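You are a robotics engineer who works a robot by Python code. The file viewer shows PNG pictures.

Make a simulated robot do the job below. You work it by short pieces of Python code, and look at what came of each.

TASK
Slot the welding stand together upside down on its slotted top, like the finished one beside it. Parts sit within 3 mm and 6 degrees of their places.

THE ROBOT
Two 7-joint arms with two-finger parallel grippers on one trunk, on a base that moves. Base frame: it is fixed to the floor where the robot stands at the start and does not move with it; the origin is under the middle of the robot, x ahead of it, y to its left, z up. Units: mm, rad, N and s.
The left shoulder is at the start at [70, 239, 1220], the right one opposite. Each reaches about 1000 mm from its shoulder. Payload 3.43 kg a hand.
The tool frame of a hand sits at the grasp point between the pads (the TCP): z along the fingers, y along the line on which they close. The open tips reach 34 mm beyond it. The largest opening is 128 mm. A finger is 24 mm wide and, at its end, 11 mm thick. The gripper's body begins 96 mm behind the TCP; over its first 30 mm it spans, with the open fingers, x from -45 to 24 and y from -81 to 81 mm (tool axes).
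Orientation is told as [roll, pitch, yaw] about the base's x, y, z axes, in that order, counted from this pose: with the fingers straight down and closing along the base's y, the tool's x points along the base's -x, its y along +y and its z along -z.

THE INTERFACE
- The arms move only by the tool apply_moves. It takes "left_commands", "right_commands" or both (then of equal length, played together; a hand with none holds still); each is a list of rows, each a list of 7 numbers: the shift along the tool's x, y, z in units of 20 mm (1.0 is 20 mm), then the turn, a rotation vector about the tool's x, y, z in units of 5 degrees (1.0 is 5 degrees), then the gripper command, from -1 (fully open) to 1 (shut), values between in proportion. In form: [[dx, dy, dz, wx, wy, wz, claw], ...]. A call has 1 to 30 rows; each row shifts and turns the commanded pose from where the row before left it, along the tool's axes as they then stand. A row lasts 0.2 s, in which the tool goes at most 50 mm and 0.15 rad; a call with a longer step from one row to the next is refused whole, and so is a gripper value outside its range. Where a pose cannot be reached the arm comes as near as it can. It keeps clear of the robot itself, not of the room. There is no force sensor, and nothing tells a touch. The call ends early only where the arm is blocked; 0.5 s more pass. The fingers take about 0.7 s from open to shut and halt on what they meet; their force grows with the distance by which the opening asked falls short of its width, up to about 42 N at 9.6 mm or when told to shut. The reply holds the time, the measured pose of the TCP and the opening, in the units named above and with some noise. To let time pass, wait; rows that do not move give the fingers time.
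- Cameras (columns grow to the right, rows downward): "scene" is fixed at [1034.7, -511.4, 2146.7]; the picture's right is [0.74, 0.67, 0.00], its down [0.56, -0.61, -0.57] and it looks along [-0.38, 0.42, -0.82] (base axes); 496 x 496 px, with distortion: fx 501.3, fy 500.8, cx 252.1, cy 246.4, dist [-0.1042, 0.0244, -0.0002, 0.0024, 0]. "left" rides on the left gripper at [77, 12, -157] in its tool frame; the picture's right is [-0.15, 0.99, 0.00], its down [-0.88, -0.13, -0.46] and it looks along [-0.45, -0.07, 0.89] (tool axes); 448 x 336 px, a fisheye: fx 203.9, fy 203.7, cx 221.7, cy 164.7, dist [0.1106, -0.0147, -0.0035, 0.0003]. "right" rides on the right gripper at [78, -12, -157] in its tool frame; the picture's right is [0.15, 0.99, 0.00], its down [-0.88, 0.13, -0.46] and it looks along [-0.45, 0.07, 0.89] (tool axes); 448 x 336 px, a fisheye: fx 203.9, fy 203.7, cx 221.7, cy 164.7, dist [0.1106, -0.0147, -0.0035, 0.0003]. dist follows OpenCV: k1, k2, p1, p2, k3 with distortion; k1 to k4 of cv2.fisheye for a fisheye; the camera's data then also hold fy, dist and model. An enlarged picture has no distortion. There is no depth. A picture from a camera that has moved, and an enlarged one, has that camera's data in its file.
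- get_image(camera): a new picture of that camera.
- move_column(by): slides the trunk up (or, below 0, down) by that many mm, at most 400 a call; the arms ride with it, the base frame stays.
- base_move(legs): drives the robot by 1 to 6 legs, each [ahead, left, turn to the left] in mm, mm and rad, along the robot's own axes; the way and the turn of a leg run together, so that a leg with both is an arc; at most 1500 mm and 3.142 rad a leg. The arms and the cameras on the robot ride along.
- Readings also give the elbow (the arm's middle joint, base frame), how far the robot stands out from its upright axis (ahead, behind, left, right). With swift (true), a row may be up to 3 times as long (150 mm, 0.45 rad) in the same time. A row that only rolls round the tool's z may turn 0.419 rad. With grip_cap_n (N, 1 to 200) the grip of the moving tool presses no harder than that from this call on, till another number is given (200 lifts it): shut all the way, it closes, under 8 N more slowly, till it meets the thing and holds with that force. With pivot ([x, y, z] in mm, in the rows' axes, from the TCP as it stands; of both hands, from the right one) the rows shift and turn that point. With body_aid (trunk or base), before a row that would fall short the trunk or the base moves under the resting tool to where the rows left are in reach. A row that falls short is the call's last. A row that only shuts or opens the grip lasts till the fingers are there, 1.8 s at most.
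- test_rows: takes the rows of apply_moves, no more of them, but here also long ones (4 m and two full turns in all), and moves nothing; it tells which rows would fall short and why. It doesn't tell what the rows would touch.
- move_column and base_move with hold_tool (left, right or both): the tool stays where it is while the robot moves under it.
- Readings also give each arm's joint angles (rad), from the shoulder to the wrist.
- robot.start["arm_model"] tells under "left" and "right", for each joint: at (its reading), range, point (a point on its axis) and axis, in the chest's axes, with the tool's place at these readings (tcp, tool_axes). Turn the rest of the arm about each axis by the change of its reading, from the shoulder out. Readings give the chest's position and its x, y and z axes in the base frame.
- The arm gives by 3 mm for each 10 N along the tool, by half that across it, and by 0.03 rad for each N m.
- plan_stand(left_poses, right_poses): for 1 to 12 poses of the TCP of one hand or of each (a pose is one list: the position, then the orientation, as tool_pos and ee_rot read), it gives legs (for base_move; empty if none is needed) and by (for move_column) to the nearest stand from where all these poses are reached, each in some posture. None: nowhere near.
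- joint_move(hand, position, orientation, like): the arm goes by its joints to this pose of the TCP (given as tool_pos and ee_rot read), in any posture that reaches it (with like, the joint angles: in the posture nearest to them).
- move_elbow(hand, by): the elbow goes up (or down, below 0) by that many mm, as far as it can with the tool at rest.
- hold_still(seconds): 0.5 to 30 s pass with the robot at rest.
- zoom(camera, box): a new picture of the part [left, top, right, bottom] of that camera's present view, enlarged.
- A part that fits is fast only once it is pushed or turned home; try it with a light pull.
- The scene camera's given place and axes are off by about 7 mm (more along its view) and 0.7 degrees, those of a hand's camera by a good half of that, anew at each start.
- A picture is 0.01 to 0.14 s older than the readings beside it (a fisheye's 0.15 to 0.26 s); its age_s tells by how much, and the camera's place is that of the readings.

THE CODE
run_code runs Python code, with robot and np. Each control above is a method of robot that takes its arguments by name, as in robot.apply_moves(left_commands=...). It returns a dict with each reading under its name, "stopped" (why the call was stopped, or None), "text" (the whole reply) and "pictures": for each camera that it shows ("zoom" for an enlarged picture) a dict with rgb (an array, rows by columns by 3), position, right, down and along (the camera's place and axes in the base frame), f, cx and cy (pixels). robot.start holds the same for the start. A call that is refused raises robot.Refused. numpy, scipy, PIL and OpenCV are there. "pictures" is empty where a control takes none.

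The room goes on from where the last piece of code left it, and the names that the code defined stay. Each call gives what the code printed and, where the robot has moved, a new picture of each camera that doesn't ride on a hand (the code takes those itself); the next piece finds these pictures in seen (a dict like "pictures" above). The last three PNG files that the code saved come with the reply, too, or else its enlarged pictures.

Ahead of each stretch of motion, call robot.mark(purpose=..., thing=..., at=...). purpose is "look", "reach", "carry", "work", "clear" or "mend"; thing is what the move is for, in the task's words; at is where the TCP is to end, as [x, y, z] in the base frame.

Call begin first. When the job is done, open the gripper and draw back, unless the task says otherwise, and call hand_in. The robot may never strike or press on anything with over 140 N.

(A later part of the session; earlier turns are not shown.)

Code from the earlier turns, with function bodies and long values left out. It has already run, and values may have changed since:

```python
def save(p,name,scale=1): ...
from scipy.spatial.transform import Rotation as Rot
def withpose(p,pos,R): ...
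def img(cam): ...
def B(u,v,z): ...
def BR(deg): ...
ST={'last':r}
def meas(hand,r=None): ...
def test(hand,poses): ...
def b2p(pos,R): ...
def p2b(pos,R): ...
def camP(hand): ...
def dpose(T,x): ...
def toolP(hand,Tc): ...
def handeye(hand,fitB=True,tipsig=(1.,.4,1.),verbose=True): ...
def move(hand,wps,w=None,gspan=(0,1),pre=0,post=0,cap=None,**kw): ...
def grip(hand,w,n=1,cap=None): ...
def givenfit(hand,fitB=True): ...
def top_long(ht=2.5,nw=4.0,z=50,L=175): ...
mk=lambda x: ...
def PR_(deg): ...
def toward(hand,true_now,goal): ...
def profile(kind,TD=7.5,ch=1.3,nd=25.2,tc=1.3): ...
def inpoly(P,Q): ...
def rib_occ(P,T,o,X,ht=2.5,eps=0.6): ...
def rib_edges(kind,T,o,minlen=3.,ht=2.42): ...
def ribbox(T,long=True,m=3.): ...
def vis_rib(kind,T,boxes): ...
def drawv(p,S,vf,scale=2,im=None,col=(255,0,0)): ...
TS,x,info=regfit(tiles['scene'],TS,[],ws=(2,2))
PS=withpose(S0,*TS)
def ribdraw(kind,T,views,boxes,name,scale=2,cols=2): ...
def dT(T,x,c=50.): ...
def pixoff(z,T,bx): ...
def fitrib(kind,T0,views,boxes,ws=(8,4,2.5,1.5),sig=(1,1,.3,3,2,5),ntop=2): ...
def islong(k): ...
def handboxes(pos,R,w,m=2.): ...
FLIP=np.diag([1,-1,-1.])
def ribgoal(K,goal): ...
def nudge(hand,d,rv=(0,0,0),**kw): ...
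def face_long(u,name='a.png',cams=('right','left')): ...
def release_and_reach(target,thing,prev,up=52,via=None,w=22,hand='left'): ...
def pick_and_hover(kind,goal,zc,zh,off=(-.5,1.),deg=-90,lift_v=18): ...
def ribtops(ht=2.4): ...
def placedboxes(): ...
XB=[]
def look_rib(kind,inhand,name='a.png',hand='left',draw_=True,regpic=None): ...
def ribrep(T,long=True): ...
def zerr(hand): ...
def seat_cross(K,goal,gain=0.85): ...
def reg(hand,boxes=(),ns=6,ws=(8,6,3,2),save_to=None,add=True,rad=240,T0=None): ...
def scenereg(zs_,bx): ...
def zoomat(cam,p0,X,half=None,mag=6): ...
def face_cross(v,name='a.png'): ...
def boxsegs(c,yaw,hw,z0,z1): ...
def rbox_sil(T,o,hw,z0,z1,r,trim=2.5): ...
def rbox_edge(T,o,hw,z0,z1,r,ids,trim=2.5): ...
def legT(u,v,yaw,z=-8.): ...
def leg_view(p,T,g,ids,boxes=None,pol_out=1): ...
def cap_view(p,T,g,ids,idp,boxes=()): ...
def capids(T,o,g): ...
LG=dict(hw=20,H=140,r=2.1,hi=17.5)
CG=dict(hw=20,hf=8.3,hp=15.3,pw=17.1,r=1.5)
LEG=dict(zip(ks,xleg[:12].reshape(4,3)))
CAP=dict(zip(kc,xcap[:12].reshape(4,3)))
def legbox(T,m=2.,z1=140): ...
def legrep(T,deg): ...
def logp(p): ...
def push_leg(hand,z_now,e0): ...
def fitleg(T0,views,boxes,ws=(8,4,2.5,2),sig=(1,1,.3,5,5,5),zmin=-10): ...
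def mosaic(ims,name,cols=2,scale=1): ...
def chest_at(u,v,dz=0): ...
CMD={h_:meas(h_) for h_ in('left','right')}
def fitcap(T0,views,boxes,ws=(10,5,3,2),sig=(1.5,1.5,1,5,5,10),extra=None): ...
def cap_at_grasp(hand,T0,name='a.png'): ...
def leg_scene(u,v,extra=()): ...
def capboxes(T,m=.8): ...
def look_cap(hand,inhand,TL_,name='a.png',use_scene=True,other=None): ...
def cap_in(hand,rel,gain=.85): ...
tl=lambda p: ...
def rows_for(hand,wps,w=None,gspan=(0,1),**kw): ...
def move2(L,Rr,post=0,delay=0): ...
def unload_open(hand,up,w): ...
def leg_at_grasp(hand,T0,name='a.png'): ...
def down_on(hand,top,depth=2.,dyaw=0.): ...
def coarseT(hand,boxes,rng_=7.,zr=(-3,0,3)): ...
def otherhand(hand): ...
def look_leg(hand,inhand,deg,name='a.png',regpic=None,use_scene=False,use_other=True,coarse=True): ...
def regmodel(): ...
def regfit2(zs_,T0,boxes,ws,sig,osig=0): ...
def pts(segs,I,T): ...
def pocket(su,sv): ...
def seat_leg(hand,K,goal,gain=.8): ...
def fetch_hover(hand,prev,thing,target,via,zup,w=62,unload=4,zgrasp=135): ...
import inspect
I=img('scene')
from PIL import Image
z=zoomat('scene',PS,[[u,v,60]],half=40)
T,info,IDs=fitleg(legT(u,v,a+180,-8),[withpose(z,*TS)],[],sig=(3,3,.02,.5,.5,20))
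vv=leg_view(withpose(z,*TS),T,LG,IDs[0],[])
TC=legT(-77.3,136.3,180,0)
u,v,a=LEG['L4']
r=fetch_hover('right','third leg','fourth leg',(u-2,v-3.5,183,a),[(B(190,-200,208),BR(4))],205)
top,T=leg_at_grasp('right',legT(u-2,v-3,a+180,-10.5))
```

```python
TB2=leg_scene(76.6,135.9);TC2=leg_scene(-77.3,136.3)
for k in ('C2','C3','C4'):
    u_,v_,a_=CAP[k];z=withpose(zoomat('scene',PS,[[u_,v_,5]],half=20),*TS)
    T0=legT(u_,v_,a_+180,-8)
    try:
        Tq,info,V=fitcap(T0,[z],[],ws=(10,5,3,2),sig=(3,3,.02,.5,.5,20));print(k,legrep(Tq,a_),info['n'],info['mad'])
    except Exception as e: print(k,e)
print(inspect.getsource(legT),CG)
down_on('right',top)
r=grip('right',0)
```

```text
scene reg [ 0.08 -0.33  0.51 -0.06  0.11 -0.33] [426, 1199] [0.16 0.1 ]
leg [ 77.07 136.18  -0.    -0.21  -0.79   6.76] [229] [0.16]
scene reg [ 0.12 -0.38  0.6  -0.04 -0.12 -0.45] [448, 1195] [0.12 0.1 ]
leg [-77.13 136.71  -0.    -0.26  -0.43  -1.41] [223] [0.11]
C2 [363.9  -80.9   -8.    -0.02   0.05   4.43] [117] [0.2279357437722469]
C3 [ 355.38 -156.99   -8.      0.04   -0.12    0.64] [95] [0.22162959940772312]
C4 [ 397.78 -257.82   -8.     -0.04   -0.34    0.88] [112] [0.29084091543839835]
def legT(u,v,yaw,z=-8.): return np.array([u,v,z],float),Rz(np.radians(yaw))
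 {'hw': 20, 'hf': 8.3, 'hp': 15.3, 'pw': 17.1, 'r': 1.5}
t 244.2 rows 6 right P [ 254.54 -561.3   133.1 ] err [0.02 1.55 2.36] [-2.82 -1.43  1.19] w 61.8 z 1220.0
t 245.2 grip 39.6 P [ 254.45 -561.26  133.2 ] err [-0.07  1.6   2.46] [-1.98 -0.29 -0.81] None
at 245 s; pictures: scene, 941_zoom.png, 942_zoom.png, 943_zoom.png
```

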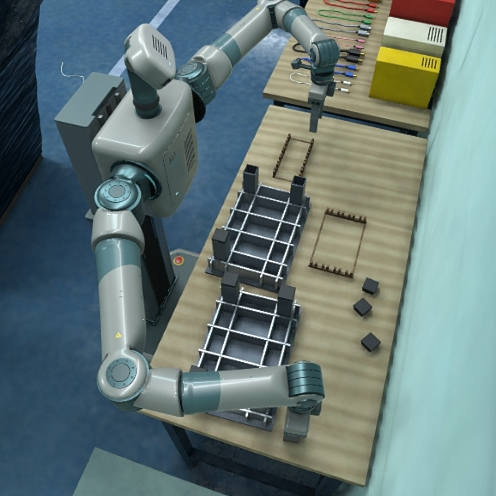

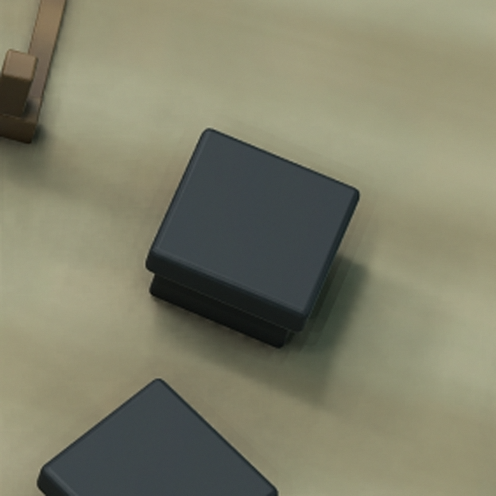

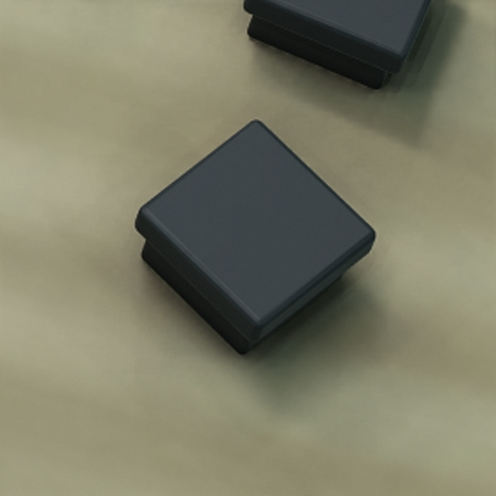

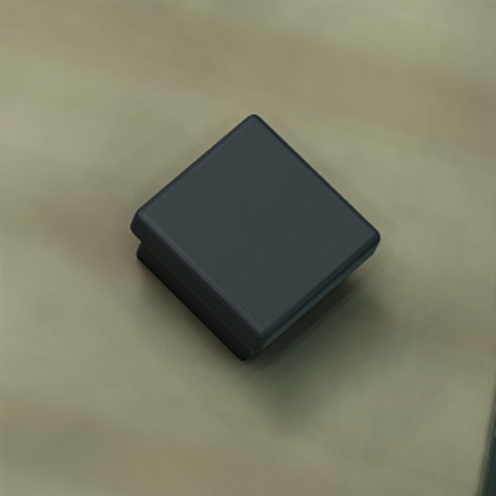

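```python
g=pocket(1,-1)
robot.mark(purpose='carry',thing='fourth leg',at=B(g[0],g[1],142).tolist())
p,R=b2p(*CMD['right'])
r=move('right',[p2b(p+[0,0,25],R)+(14,),p2b(np.r_[p[0]+2,p[1]+25,215],R),(B(250,-150,217),BR(2)),(B(g[0]+.5,g[1]-1.5,215),BR(0)),(B(g[0]+.5,g[1]-1.5,196),BR(0),12)],blend=[12,30,60,10],post=4)
K=look_leg('right',np.array([0.5,0,142.]),0,use_scene=True,use_other=False)
print(g)
```

```text
t 251.0 rows 25 right P [  77.07 -136.13  197.1 ] err [-0.54  2.07  1.1 ] [-1.    0.   -0.59] w 39.6 z 1219.6
coarse (np.float64(35604.18842124939), np.float64(1.0), np.float64(2.0), 0)
reg right n [372, 231, 328, 211, 326, 256] mad [0.15 0.14 0.18 0.25 0.21 0.24] sd [0.01 0.01 0.02 0.18 0.2  0.06] 
  tool [  78.64 -134.3   198.75] d [1.57 1.83 1.64] [-1.55  0.48  3.59] 
  off []
scene reg [-0.01 -0.11  0.2  -0.32 -0.06 -0.55] [292, 586] [0.12 0.1 ]
  hand [  79.83 -134.56   55.81   -0.39    2.99    7.84] [188, 181] [0.42 0.27]
 scene [  77.3  -134.14   56.75   -3.4    10.34    9.11] [22] [0.72]
   all [  79.83 -134.56   55.78   -0.41    3.1     7.9 ] [189, 181, 13] [0.43 0.26 0.91]
in hand [ -1.26   0.1  142.97] [-2.14 -2.62  4.91]
[  77.11 -136.7 ]
at 251 s; pictures: scene, a.png
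```

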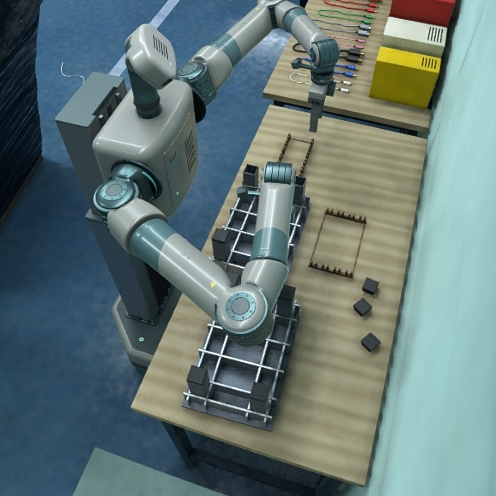

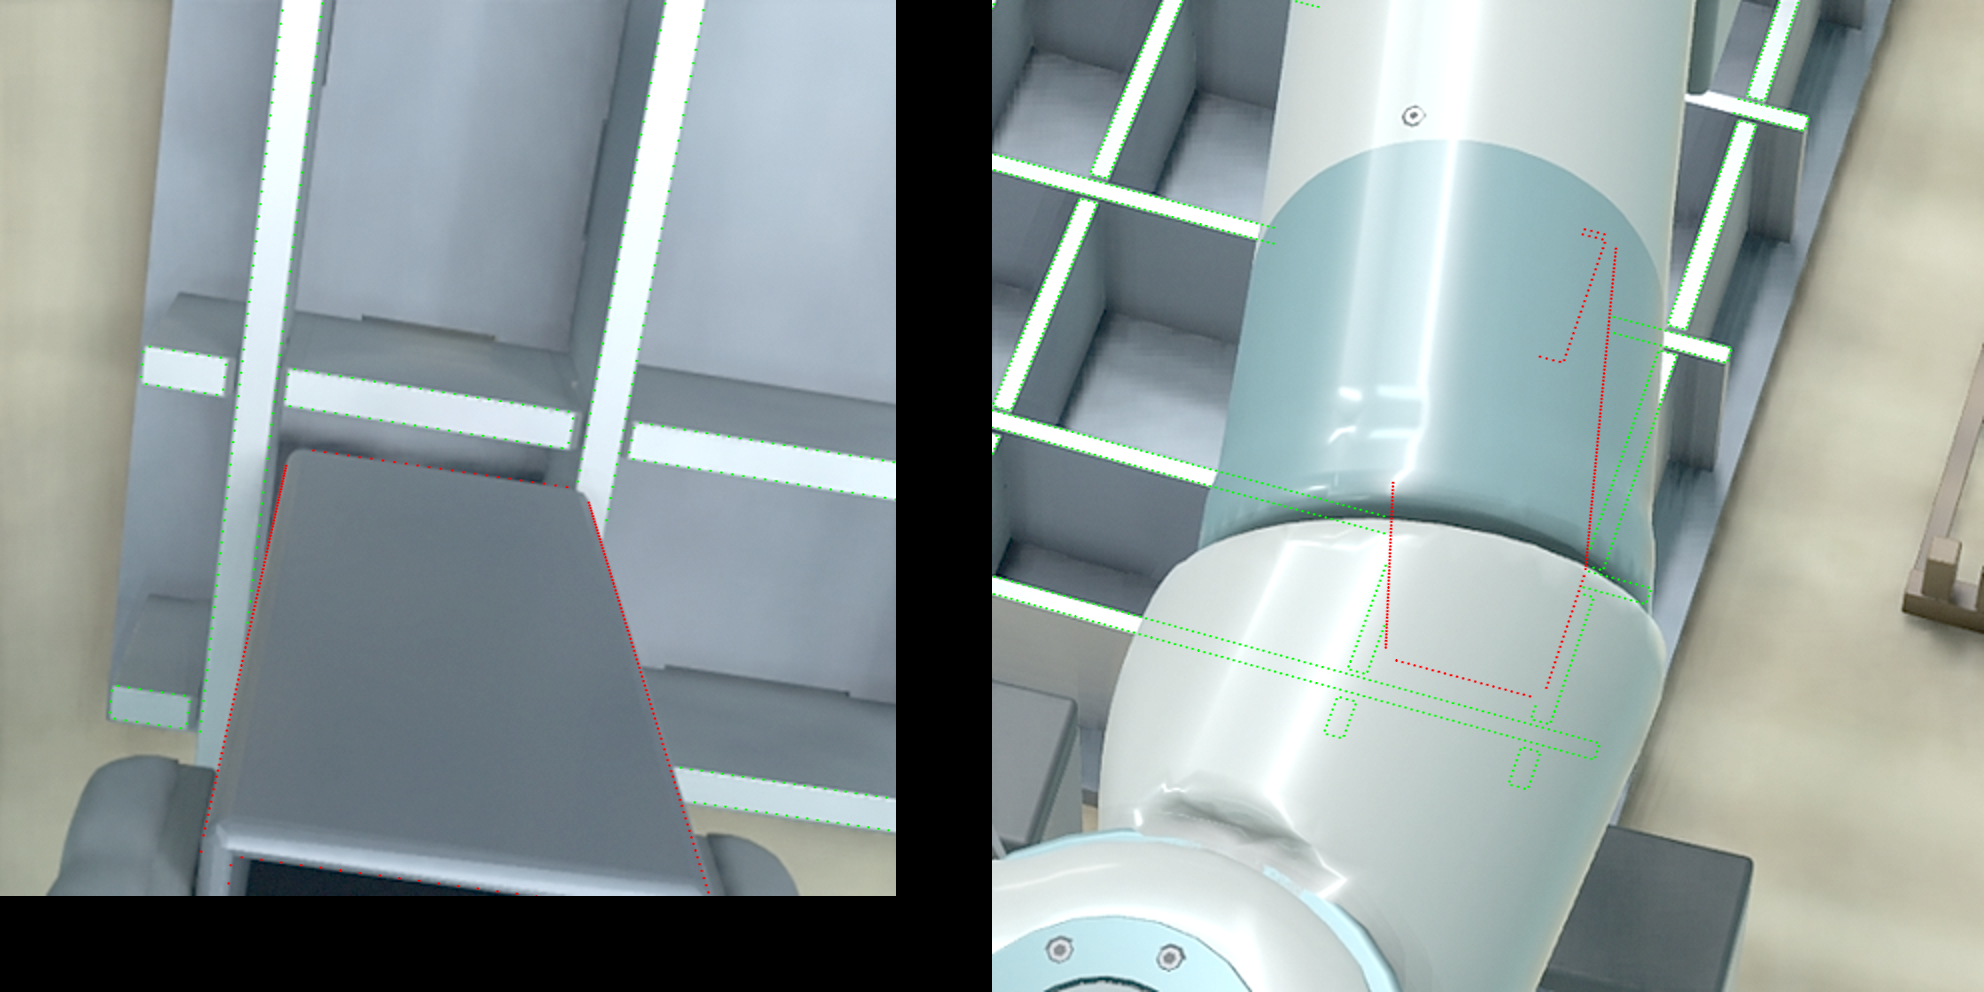

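```python
rp=legrep(K['out']['hand'],0);d=(g-rp[:2])*.85
r=nudge('right',[d[0],d[1],-1.5],rv=(0,0,-rp[5]*.7),vmax=3,post=4)
K=look_leg('right',np.array([-1.3,0.1,142.4]),0,use_scene=False,use_other=False)
print(g)
Il=img('left');Image.fromarray(Il['rgb']).resize((896,672),Image.LANCZOS).save('l.png')
```

```text
t 252.3 rows 6 right P [  75.64 -139.76  195.2 ] err [0.34 0.26 0.7 ] [-3.01 -0.98 -3.11] w 39.6 z 1220.7
coarse (np.float64(34657.21334648132), np.float64(0.0), np.float64(2.0), 3)
reg right n [373, 228, 249, 199, 327, 257] mad [0.13 0.13 0.16 0.12 0.25 0.23] sd [0.01 0.01 0.02 0.17 0.19 0.06] 
  tool [  76.11 -137.38  196.15] d [0.48 2.38 0.95] [-0.65  3.3   3.19] 
  off []
  hand [  77.03 -137.79   53.24   -1.35    4.67   -1.56] [209, 169] [0.16 0.3 ]
in hand [ -1.25   0.12 142.91] [-2.31 -2.37  3.85]
[  77.11 -136.7 ]
at 252 s; pictures: scene, a.png, l.png
```

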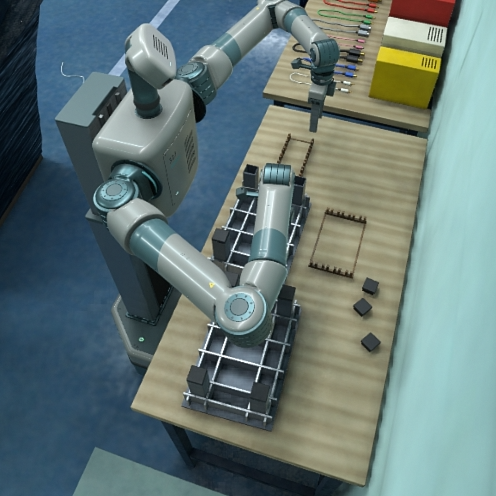

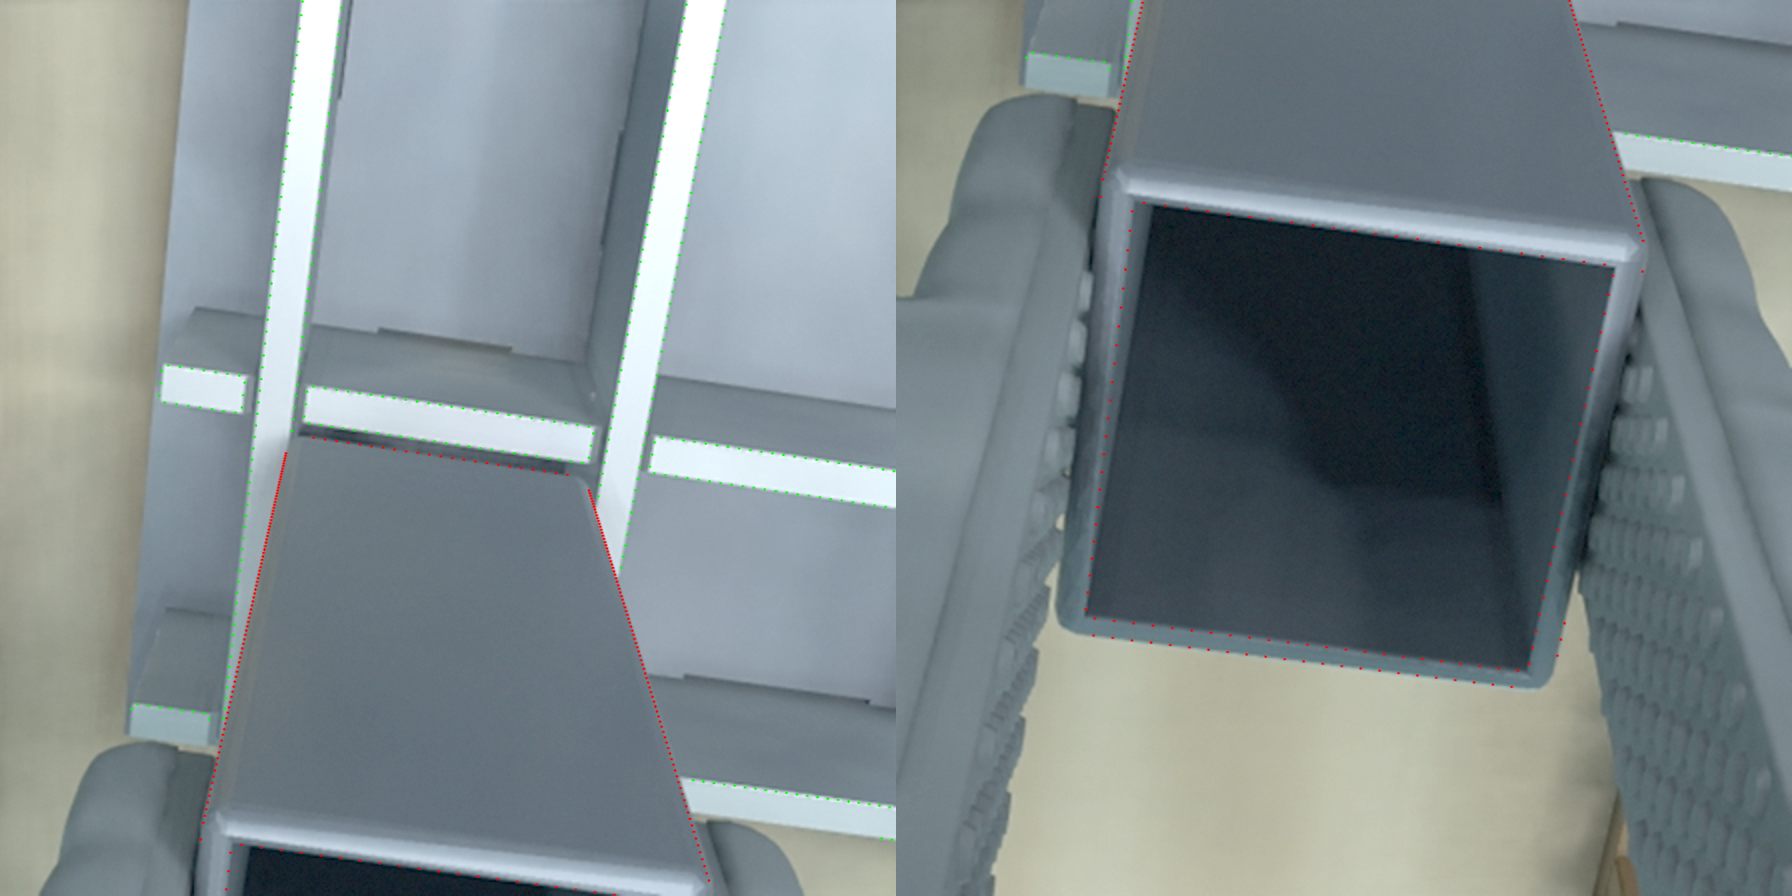

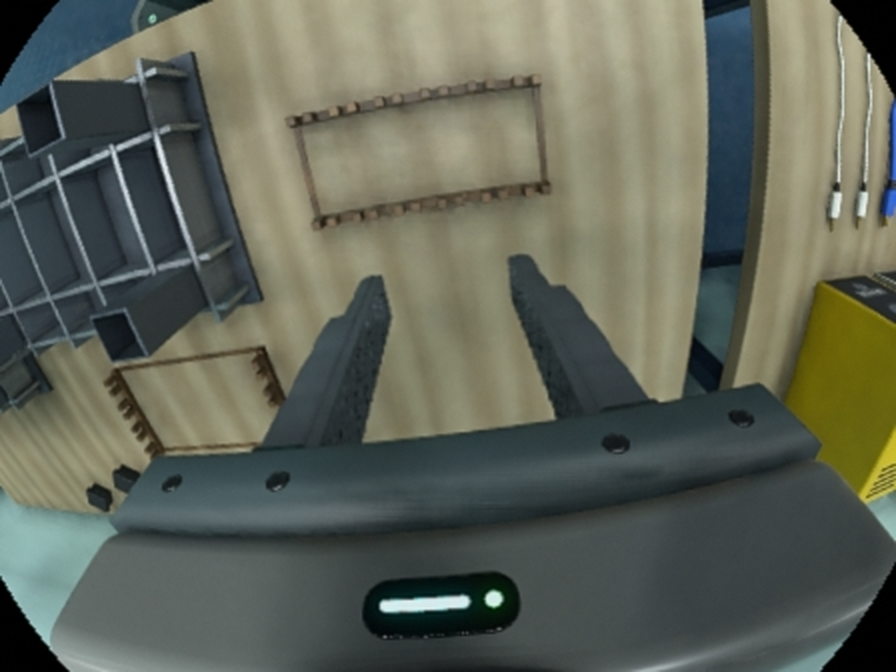

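```python
ok=seat_leg('right',K,g,.75);print(ok)
K2=look_leg('right',np.array([-1.3,0.1,142.4]),0,use_scene=False,use_other=False)
```

```text
t 253.7 rows 6 right P [  74.74 -138.58  184.5 ] err [-0.61  0.62 -0.76] [-3.    0.02 -4.2 ] w 39.6 z 1220.7
t 254.9 rows 4 right P [  74.86 -139.3   159.9 ] err [-0.5  -0.09  0.64] [-2.01 -0.99 -4.2 ] w 39.6 z 1220.7
t 256.5 rows 8 right P [  75.13 -137.99  140.5 ] err [-0.23  1.22  3.74] [-2.02 -2.99 -4.2 ] w 39.6 z 1220.6
True
coarse (np.float64(34038.52800655365), np.float64(0.0), np.float64(1.0), 3)
reg right n [251, 250, 349, 139, 229, 144] mad [0.2  0.16 0.19 0.29 0.14 0.42] sd [0.01 0.01 0.01 0.18 0.17 0.07] 
  tool [  76.24 -136.8   142.37] d [1.12 1.19 1.87] [-1.    5.29  2.95] 
  off []
  hand [  76.85 -137.15   -0.15   -0.81    5.31   -4.31] [124, 177] [0.19 0.24]
in hand [ -0.94   0.09 142.52] [-2.21 -3.02  1.34]
at 257 s; pictures: scene, a.png
```

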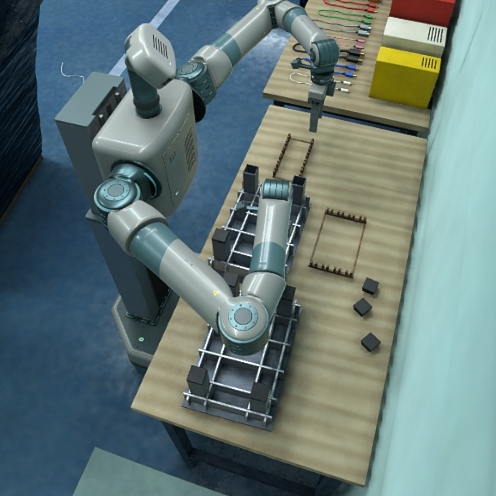

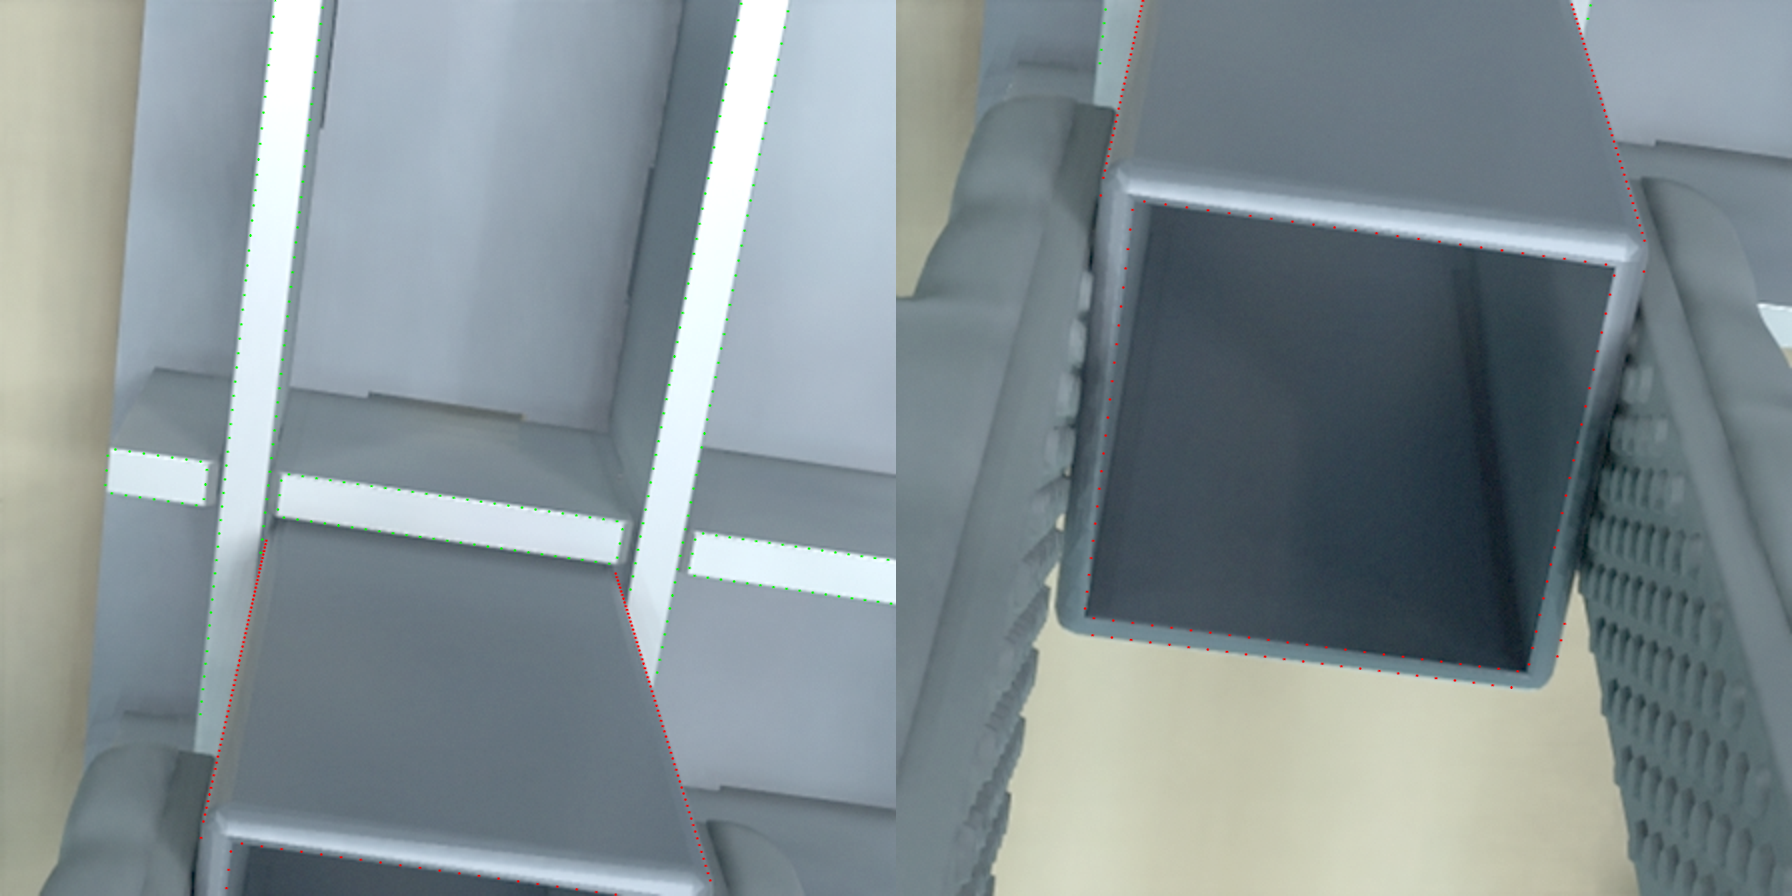

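```python
TD=legT(77.0,-137.0,180,0);XB.append(legbox(TD,1.5,141))
u,v,a=CAP['C2']
r=fetch_hover('right','fourth leg','second cap',(u-2.7,v-3.5,68,a),[(B(200,-115,195),BR(-4))],192,w=58,zgrasp=42)
print(r['right_joint angles'])
ih,T=cap_at_grasp('right',legT(u-2.5,v-2,a+180,-10))
```

```text
open 57.7 [  74.81 -137.96  140.2 ]
t 261.0 rows 18 right P [359.28 -84.29  69.2 ] err [-1.87  0.11  1.2 ] [-1.3  -1.82  4.28] w 57.7 z 1213.8
[1.489, 0.26, -1.553, 1.253, -1.648, 1.538, -1.986]
cap in tool [-2.88  1.32 79.62] [-0.9  -1.98 -2.58] [110] [0.07] tips above flange bottom 30.32465727846744
at 261 s; pictures: scene, a.png
```

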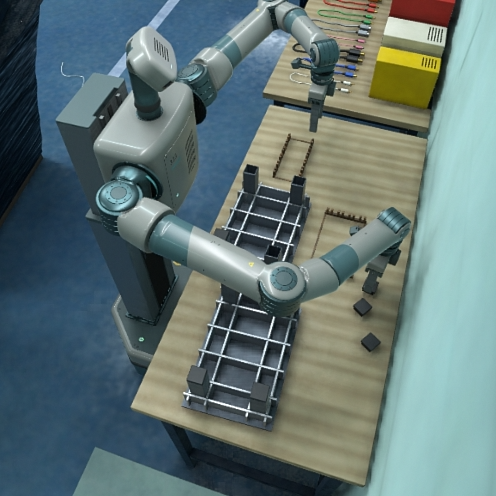

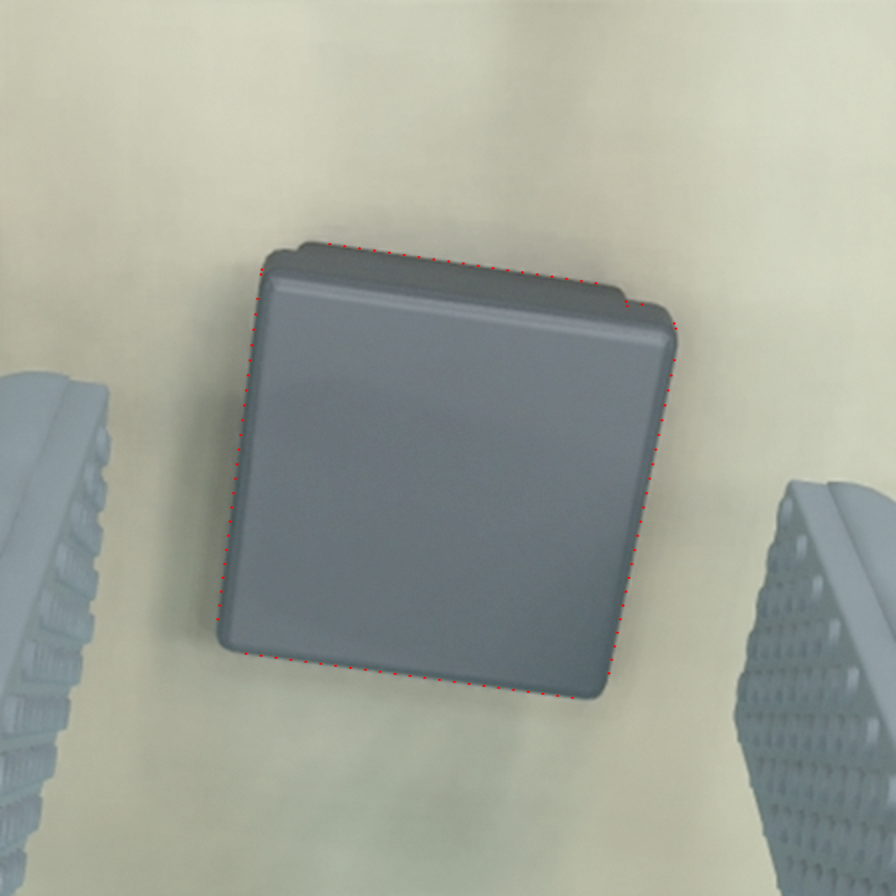

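```python
def down_cap(hand,ih,zi=51.2):
    m=b2p(*meas(hand));p,R=b2p(*CMD[hand]);d=m[1]@(ih-[0,0,zi])
    return move(hand,[p2b(p+[d[0],d[1],-14],R),p2b(p+d,R)+(6,)],vmax=10,blend=4,post=3)
r=down_cap('right',ih)
ih,T=cap_at_grasp('right',T)
```

```text
t 262.8 rows 8 right P [364.65 -81.9   39.9 ] err [0.4  1.68 0.32] [-1.3  -1.82  4.28] w 57.7 z 1218.9
cap in tool [ 0.18 -0.11 50.8 ] [-0.55 -2.25 -2.68] [110] [0.08] tips above flange bottom 1.4997046223018202
at 263 s; pictures: scene, a.png
```

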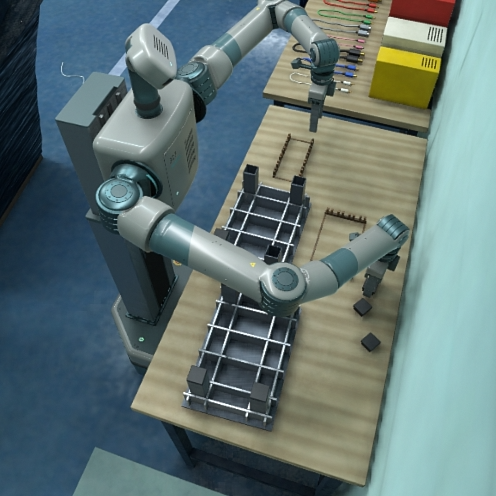

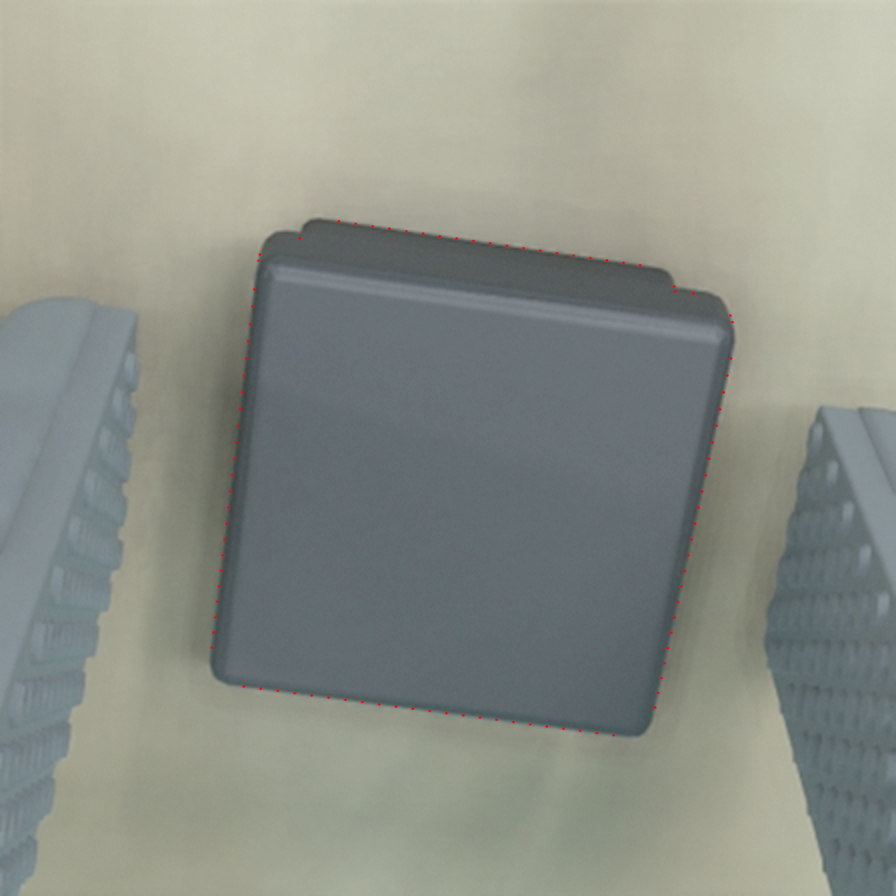

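```python
r=grip('right',0)
robot.mark(purpose='carry',thing='second cap',at=B(77,136,176).tolist())
p,R=b2p(*CMD['right'])
r=move('right',[p2b(p+[0,0,40],R)+(16,),(B(250,10,212),BR(-4)),(B(76.5,135,214),BR(0)),(B(76.5,135,194.5),BR(0),10)],blend=[20,60,10],post=4)
def look_cap2(hand,inhand,TL_,name='a.png',use_scene=False,use_other=True):
    m=b2p(*meas(hand));Tg=(m[0]+m[1]@inhand,m[1]@FLIP)
    bx=capboxes(Tg,4)
    T,I,zs_=reg(hand,boxes=bx,T0=coarseT(hand,bx))
    tp=toolP(hand,T);Tg=(tp[0]+tp[1]@inhand,tp[1]@FLIP);hb=handboxes(*tp,39.5,1.)+placedboxes()+XB[:2]
    V=dict(hand=[withpose(zoomat(hand,I,[Tg[0]+Tg[1]@[8,0,5]]),*T)])
    if use_scene:
        z=zoomat('scene',PS,[Tg[0]-[0,0,15]],half=30);Ts=scenereg([z,zoomat('scene',PS,[[0,0,25]])],hb+capboxes(Tg,3));V['scene']=[withpose(z,*Ts)]
    if use_other:
        o=otherhand(hand);bx=handboxes(*tp,40)+capboxes(Tg,4);To,Io,_=reg(o,boxes=bx,T0=coarseT(o,bx,4,(0,)),ns=4,add=False)
        V['other']=[withpose(zoomat(o,Io,[Tg[0]-[0,0,10]],half=26),*To)]
    if len(V)>1: V['all']=sum(V.values(),[])
    out={};ims=[]
    for nm,vv in V.items():
        Tl,info,IDs=fitleg(TL_,vv,hb+capboxes(Tg,1.5),ws=(5,3,2),sig=(1,1,.02,.5,.5,5))
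        inleg=(Tl[0],Tl[1],[-19.5,-19.5,0],[19.5,19.5,139.5])
        Tc,ic,VV=fitcap(Tg,vv,hb+[inleg],ws=(6,4,2.5,2),sig=(1,1,.3 if nm!='all' else 1,2,3,5))
        top=Tl[0]+Tl[1]@[0,0,140];rel=np.r_[Tc[0]-top,Rot.from_matrix(Tc[1]@Tl[1].T).as_rotvec()*1e3];out[nm]=rel
        print('%6s'%nm,'leg top',top,info['n'],np.round(info['mad'],2),'cap-leg',rel,ic['n'],np.round(ic['mad'],2),'cap',Tc[0])
    print('in hand',tp[1].T@(Tc[0]-tp[0]))
    for v,p,i in zip(VV,vv,IDs):
        im=drawv(v[0],v[1],v[3],2);lv=leg_view(v[0],Tl,LG,i,hb+capboxes(Tc,0));ims.append(drawv(v[0],lv[1],lv[3],2,im=im,col=(0,255,0)))
    mosaic(ims,name,len(ims),.9 if len(ims)<3 else .6)
    return dict(out=out,ih=tp[1].T@(Tc[0]-tp[0]),tool=tp,leg=Tl,cap=Tc)
KC=look_cap2('right',np.array([.2,0,50.8]),TB2)
```

```text
t 263.9 grip 38.6 P [364.92 -82.02  39.7 ] err [0.67 1.56 0.12] [-1.34  4.27  3.29] None
t 268.2 rows 21 right P [ 75.34 135.22 194.7 ] err [-1.16  0.22  0.2 ] [-2.99  4.01 -3.59] w 38.6 z 1220.9
coarse (np.float64(26199.60515499115), np.float64(1.0), np.float64(2.0), 3)
reg right n [297, 206, 330, 184, 209, 293] mad [0.16 0.18 0.15 0.16 0.19 0.19] sd [0.01 0.01 0.02 0.15 0.23 0.06] 
  tool [ 76.13 137.1  196.2 ] d [0.79 1.88 1.5 ] [1.52 1.8  2.12] 
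  off []
coarse (np.float64(40841.82397413254), np.float64(2.0), np.float64(0.0), 0)
reg left n [375, 675, 151, 486] mad [0.2  0.24 0.19 0.2 ] sd [0.01 0.05 0.04 0.15 0.22 0.1 ] 
  tool [ 70.29 370.24 201.23] d [0.59 1.67 0.72] [-1.69  0.08  2.17] 
  off []
  hand leg top [ 77.2  135.69 140.  ] [117] [0.13] cap-leg [-2.01  1.15  5.88 -2.7   6.74 -1.46] [60] [0.11] cap [ 75.19 136.84 145.88]
 other leg top [ 77.17 135.14 140.  ] [86] [0.1] cap-leg [-2.58  0.94  5.48 -1.46 11.97 13.02] [38] [0.23] cap [ 74.6  136.08 145.49]
   all leg top [ 77.06 135.49 140.04] [118, 84] [0.14 0.22] cap-leg [-2.81  1.19  6.16 -3.2   7.94  0.79] [37, 32] [0.3 0.4] cap [ 74.25 136.68 146.2 ]
in hand [ 1.59 -0.35 50.01]
at 268 s; pictures: scene, a.png
```

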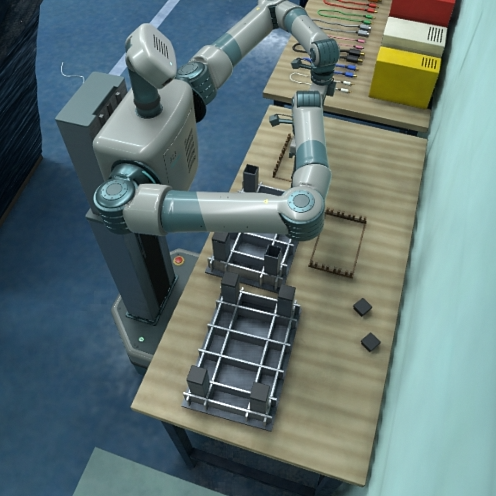

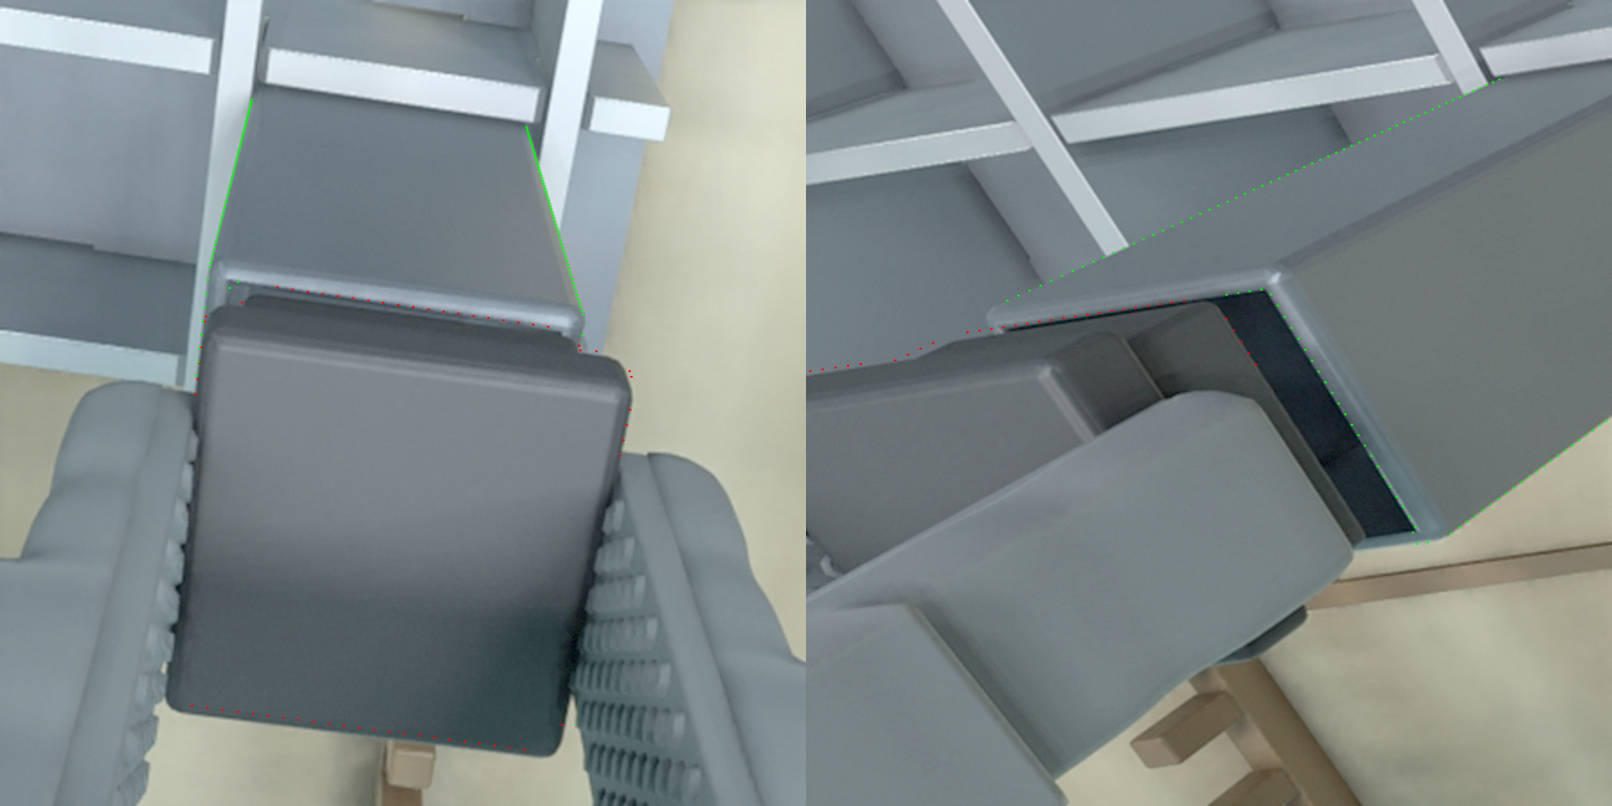

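```python
def look_cap3(hand,inhand,TL_,name='a.png',use_scene=False,use_other=True,rv=(0,0,0)):
    m=b2p(*meas(hand));Tg=(m[0]+m[1]@inhand,m[1]@FLIP)
    bx=capboxes(Tg,4)
    T,I,zs_=reg(hand,boxes=bx,T0=coarseT(hand,bx))
    tp=toolP(hand,T);Tg=(tp[0]+tp[1]@inhand,tp[1]@FLIP@Rot.from_rotvec(np.array(rv)*1e-3).as_matrix());hb=handboxes(*tp,39.5,1.)+placedboxes()+XB[:2]
    V=dict(hand=[withpose(zoomat(hand,I,[Tg[0]+Tg[1]@[8,0,5]]),*T)])
    # cap in hand: mask the camera-side edges, which lie against the leg's rim
    mask=[(Tg[0],Tg[1],[15.,-30,-3],[30,30,CG['hp']+1.5])]
    Th,ic,VV=fitcap(Tg,V['hand'],handboxes(*tp,41,0.)+mask,ws=(6,3,2),sig=(1,1,.05,1,1,5))
    print('in hand (clean edges)',tp[1].T@(Th[0]-tp[0]),Rot.from_matrix((tp[1]@FLIP).T@Th[1]).as_rotvec()*1e3,ic['n'],np.round(ic['mad'],2))
    if use_scene:
        z=zoomat('scene',PS,[Tg[0]-[0,0,15]],half=30);Ts=scenereg([z,zoomat('scene',PS,[[0,0,25]])],hb+capboxes(Tg,3));V['scene']=[withpose(z,*Ts)]
    if use_other:
        o=otherhand(hand);bx=handboxes(*tp,40)+capboxes(Tg,4);To,Io,_=reg(o,boxes=bx,T0=coarseT(o,bx,4,(0,)),ns=4,add=False)
        V['other']=[withpose(zoomat(o,Io,[Tg[0]-[0,0,5]],half=26),*To)]
    out={};ims=[]
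    for nm,vv in V.items():
        Tl,info,IDs=fitleg(TL_,vv,hb+capboxes(Th,1.5),ws=(5,3,2),sig=(1,1,.02,.5,.5,5))
        inleg=(Tl[0],Tl[1],[-19.5,-19.5,0],[19.5,19.5,139.5])
        if nm=='hand': Tc=Th;v=cap_view(logp(vv[0]),Th,CG,*capids(Th,vv[0]['position'],CG),[])
        else: Tc,ic,VV=fitcap(Th,vv,hb+[inleg],ws=(4,2.5,2),sig=(1,1,.1,1,1,2));v=VV[0]
        top=Tl[0]+Tl[1]@[0,0,140];rel=np.r_[Tc[0]-top,Rot.from_matrix(Tc[1]@Tl[1].T).as_rotvec()*1e3];out[nm]=rel
        print('%6s'%nm,'leg top',top,info['n'],np.round(info['mad'],2),'cap-leg',rel,ic['n'],np.round(ic['mad'],2),'cap',Tc[0])
        im=drawv(v[0],v[1],v[3],2);lv=leg_view(v[0],Tl,LG,IDs[0],hb+capboxes(Tc,0));ims.append(drawv(v[0],lv[1],lv[3],2,im=im,col=(0,255,0)))
    mosaic(ims,name,len(ims),1 if len(ims)<3 else .6)
    return dict(out=out,ih=tp[1].T@(Th[0]-tp[0]),tool=tp,cap=Th,V=V)
KC=look_cap3('right',np.array([.2,0,50.8]),TB2)
```

```text
coarse (np.float64(26115.072916984558), np.float64(1.0), np.float64(2.0), 3)
reg right n [297, 206, 330, 184, 209, 293] mad [0.16 0.19 0.16 0.16 0.2  0.19] sd [0.01 0.01 0.02 0.15 0.23 0.06] 
  tool [ 76.13 137.1  196.2 ] d [0.79 1.88 1.49] [1.52 1.81 2.12] 
  off []
in hand (clean edges) [ 0.38 -0.05 50.81] [ 0.32 -0.17  6.69] [76] [0.31]
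coarse (np.float64(40814.258247852325), np.float64(2.0), np.float64(0.0), 0)
reg left n [376, 675, 151, 485] mad [0.19 0.24 0.18 0.2 ] sd [0.01 0.05 0.04 0.15 0.22 0.1 ] 
  tool [ 70.3  370.24 201.22] d [0.6  1.67 0.72] [-1.7   0.1   2.16] 
  off []
  hand leg top [ 77.2  135.69 140.  ] [118] [0.11] cap-leg [-1.74  1.28  5.39 -3.1   5.95 -1.64] [76] [0.31] cap [ 75.46 136.98 145.39]
 other leg top [ 77.21 135.15 140.  ] [81] [0.1] cap-leg [-2.53  0.79  5.4  -1.66  7.09 14.12] [40] [0.28] cap [ 74.68 135.94 145.4 ]
at 268 s; pictures: a.png
```

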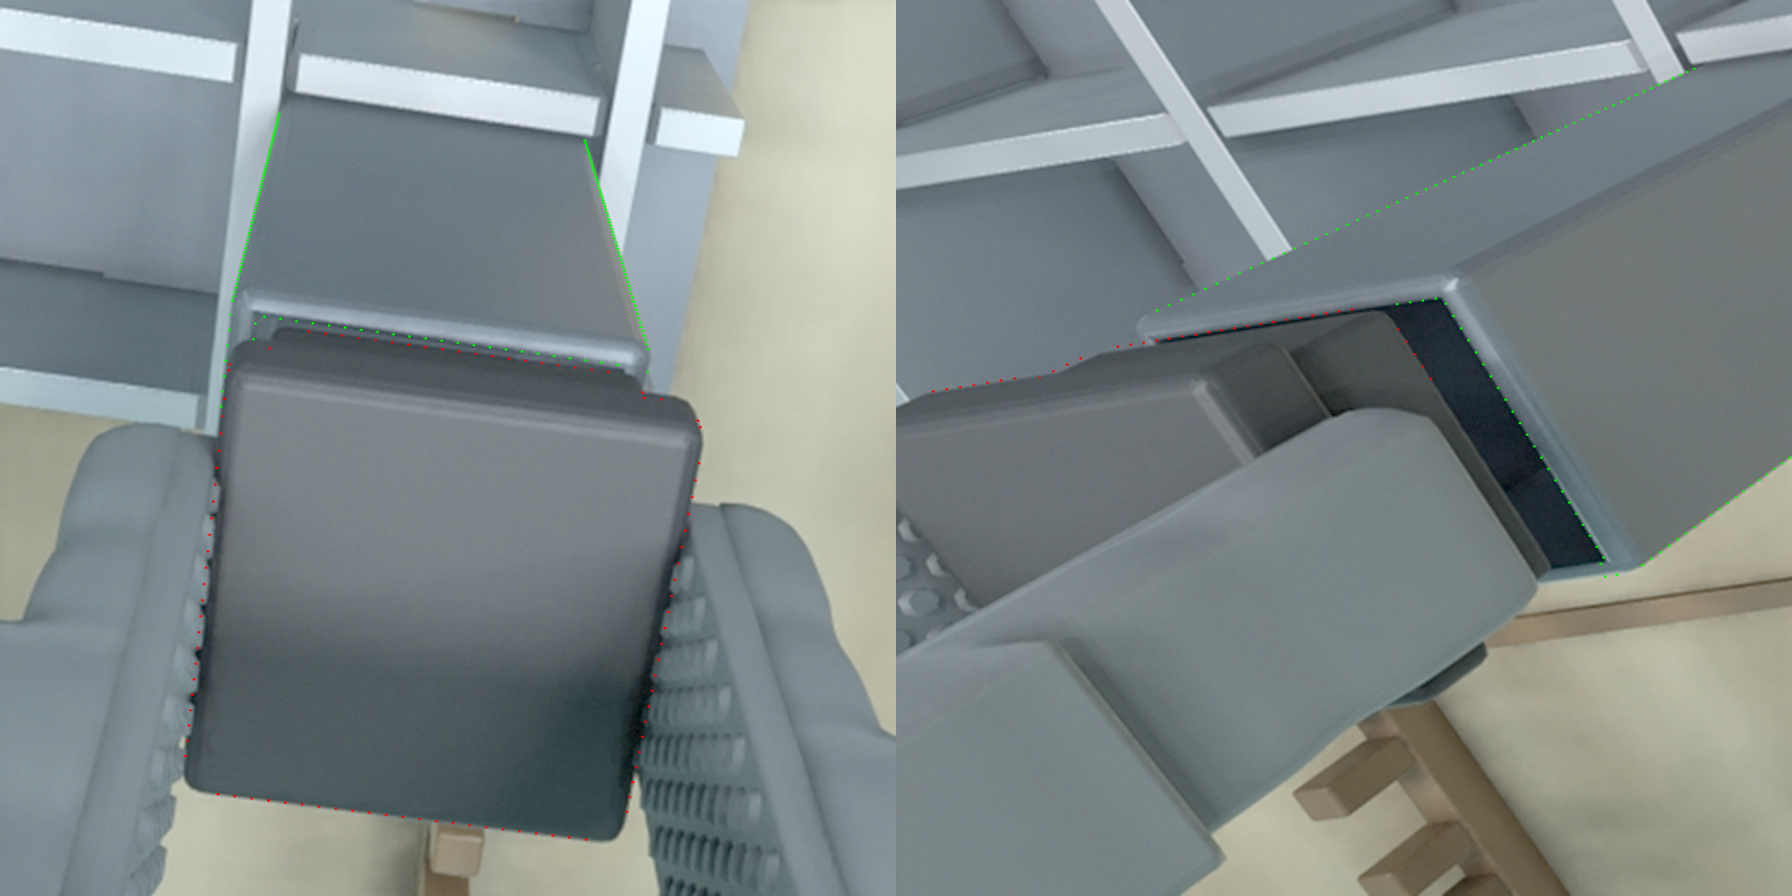

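```python
e0=cap_in('right',np.array([-1.85,1.1,5.4,0,0,0]),.85)
print(e0,zerr('right'))
```

```text
t 269.8 rows 7 right P [ 77.09 135.19 182.7 ] err [-0.99  1.13 -1.4 ] [-2.   -2.   -3.59] w 38.6 z 1220.9
z lag -1.599999999999909
0.20425725760560454 -1.3957427423943045
at 270 s; pictures: scene
```

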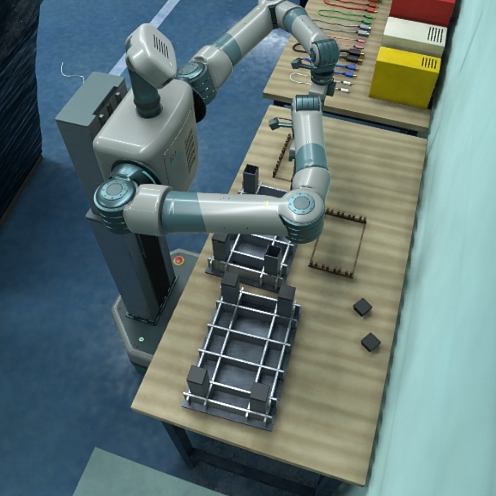

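```python
r=nudge('right',[0,0,-14.5],vmax=4,post=3)
Il=withpose(img('left'),*camP('left'));z=zoomat('left',Il,[[77,136,142]],half=24)
Ir=withpose(img('right'),*camP('right'));z2=zoomat('right',Ir,[[70,136,142]],half=45)
mosaic([Image.fromarray(z['rgb']).resize((896,896),Image.LANCZOS),Image.fromarray(z2['rgb']).resize((896,896),Image.LANCZOS)],'a.png',2,1)
```

```text
t 271.2 rows 7 right P [ 77.62 133.96 173.5 ] err [-0.45 -0.1   3.9 ] [-2.    1.   -4.59] w 38.6 z 1219.5
Traceback (most recent call last):
  File "code116", line 4, in <module>
    mosaic([Image.fromarray(z['rgb']).resize((896,896),Image.LANCZOS),Image.fromarray(z2['rgb']).resize((896,896),Image.LANCZOS)],'a.png',2,1)
    ~~~~~~^^^^^^^^^^^^^^^^^^^^^^^^^^^^^^^^^^^^^^^^^^^^^^^^^^^^^^^^^^^^^^^^^^^^^^^^^^^^^^^^^^^^^^^^^^^^^^^^^^^^^^^^^^^^^^^^^^^^^^^^^^^^^^^^^^^^
  File "code77", line 16, in mosaic
    _m(ims,name,cols,scale)
    ~~^^^^^^^^^^^^^^^^^^^^^
  File "code20", line 32, in mosaic
    H=max(i.shape[0] for i in ims);Wd=max(i.shape[1] for i in ims);ims=[np.pad(i,((0,H-i.shape[0]),(0,Wd-i.shape[1]),(0,0))) for i in ims]
  File "code20", line 32, in <genexpr>
    H=max(i.shape[0] for i in ims);Wd=max(i.shape[1] for i in ims);ims=[np.pad(i,((0,H-i.shape[0]),(0,Wd-i.shape[1]),(0,0))) for i in ims]
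          ^^^^^^^
AttributeError: 'Image' object has no attribute 'shape'. Did you mean: 'save'?
at 271 s; pictures: scene, 1043_zoom.png, 1045_zoom.png
```

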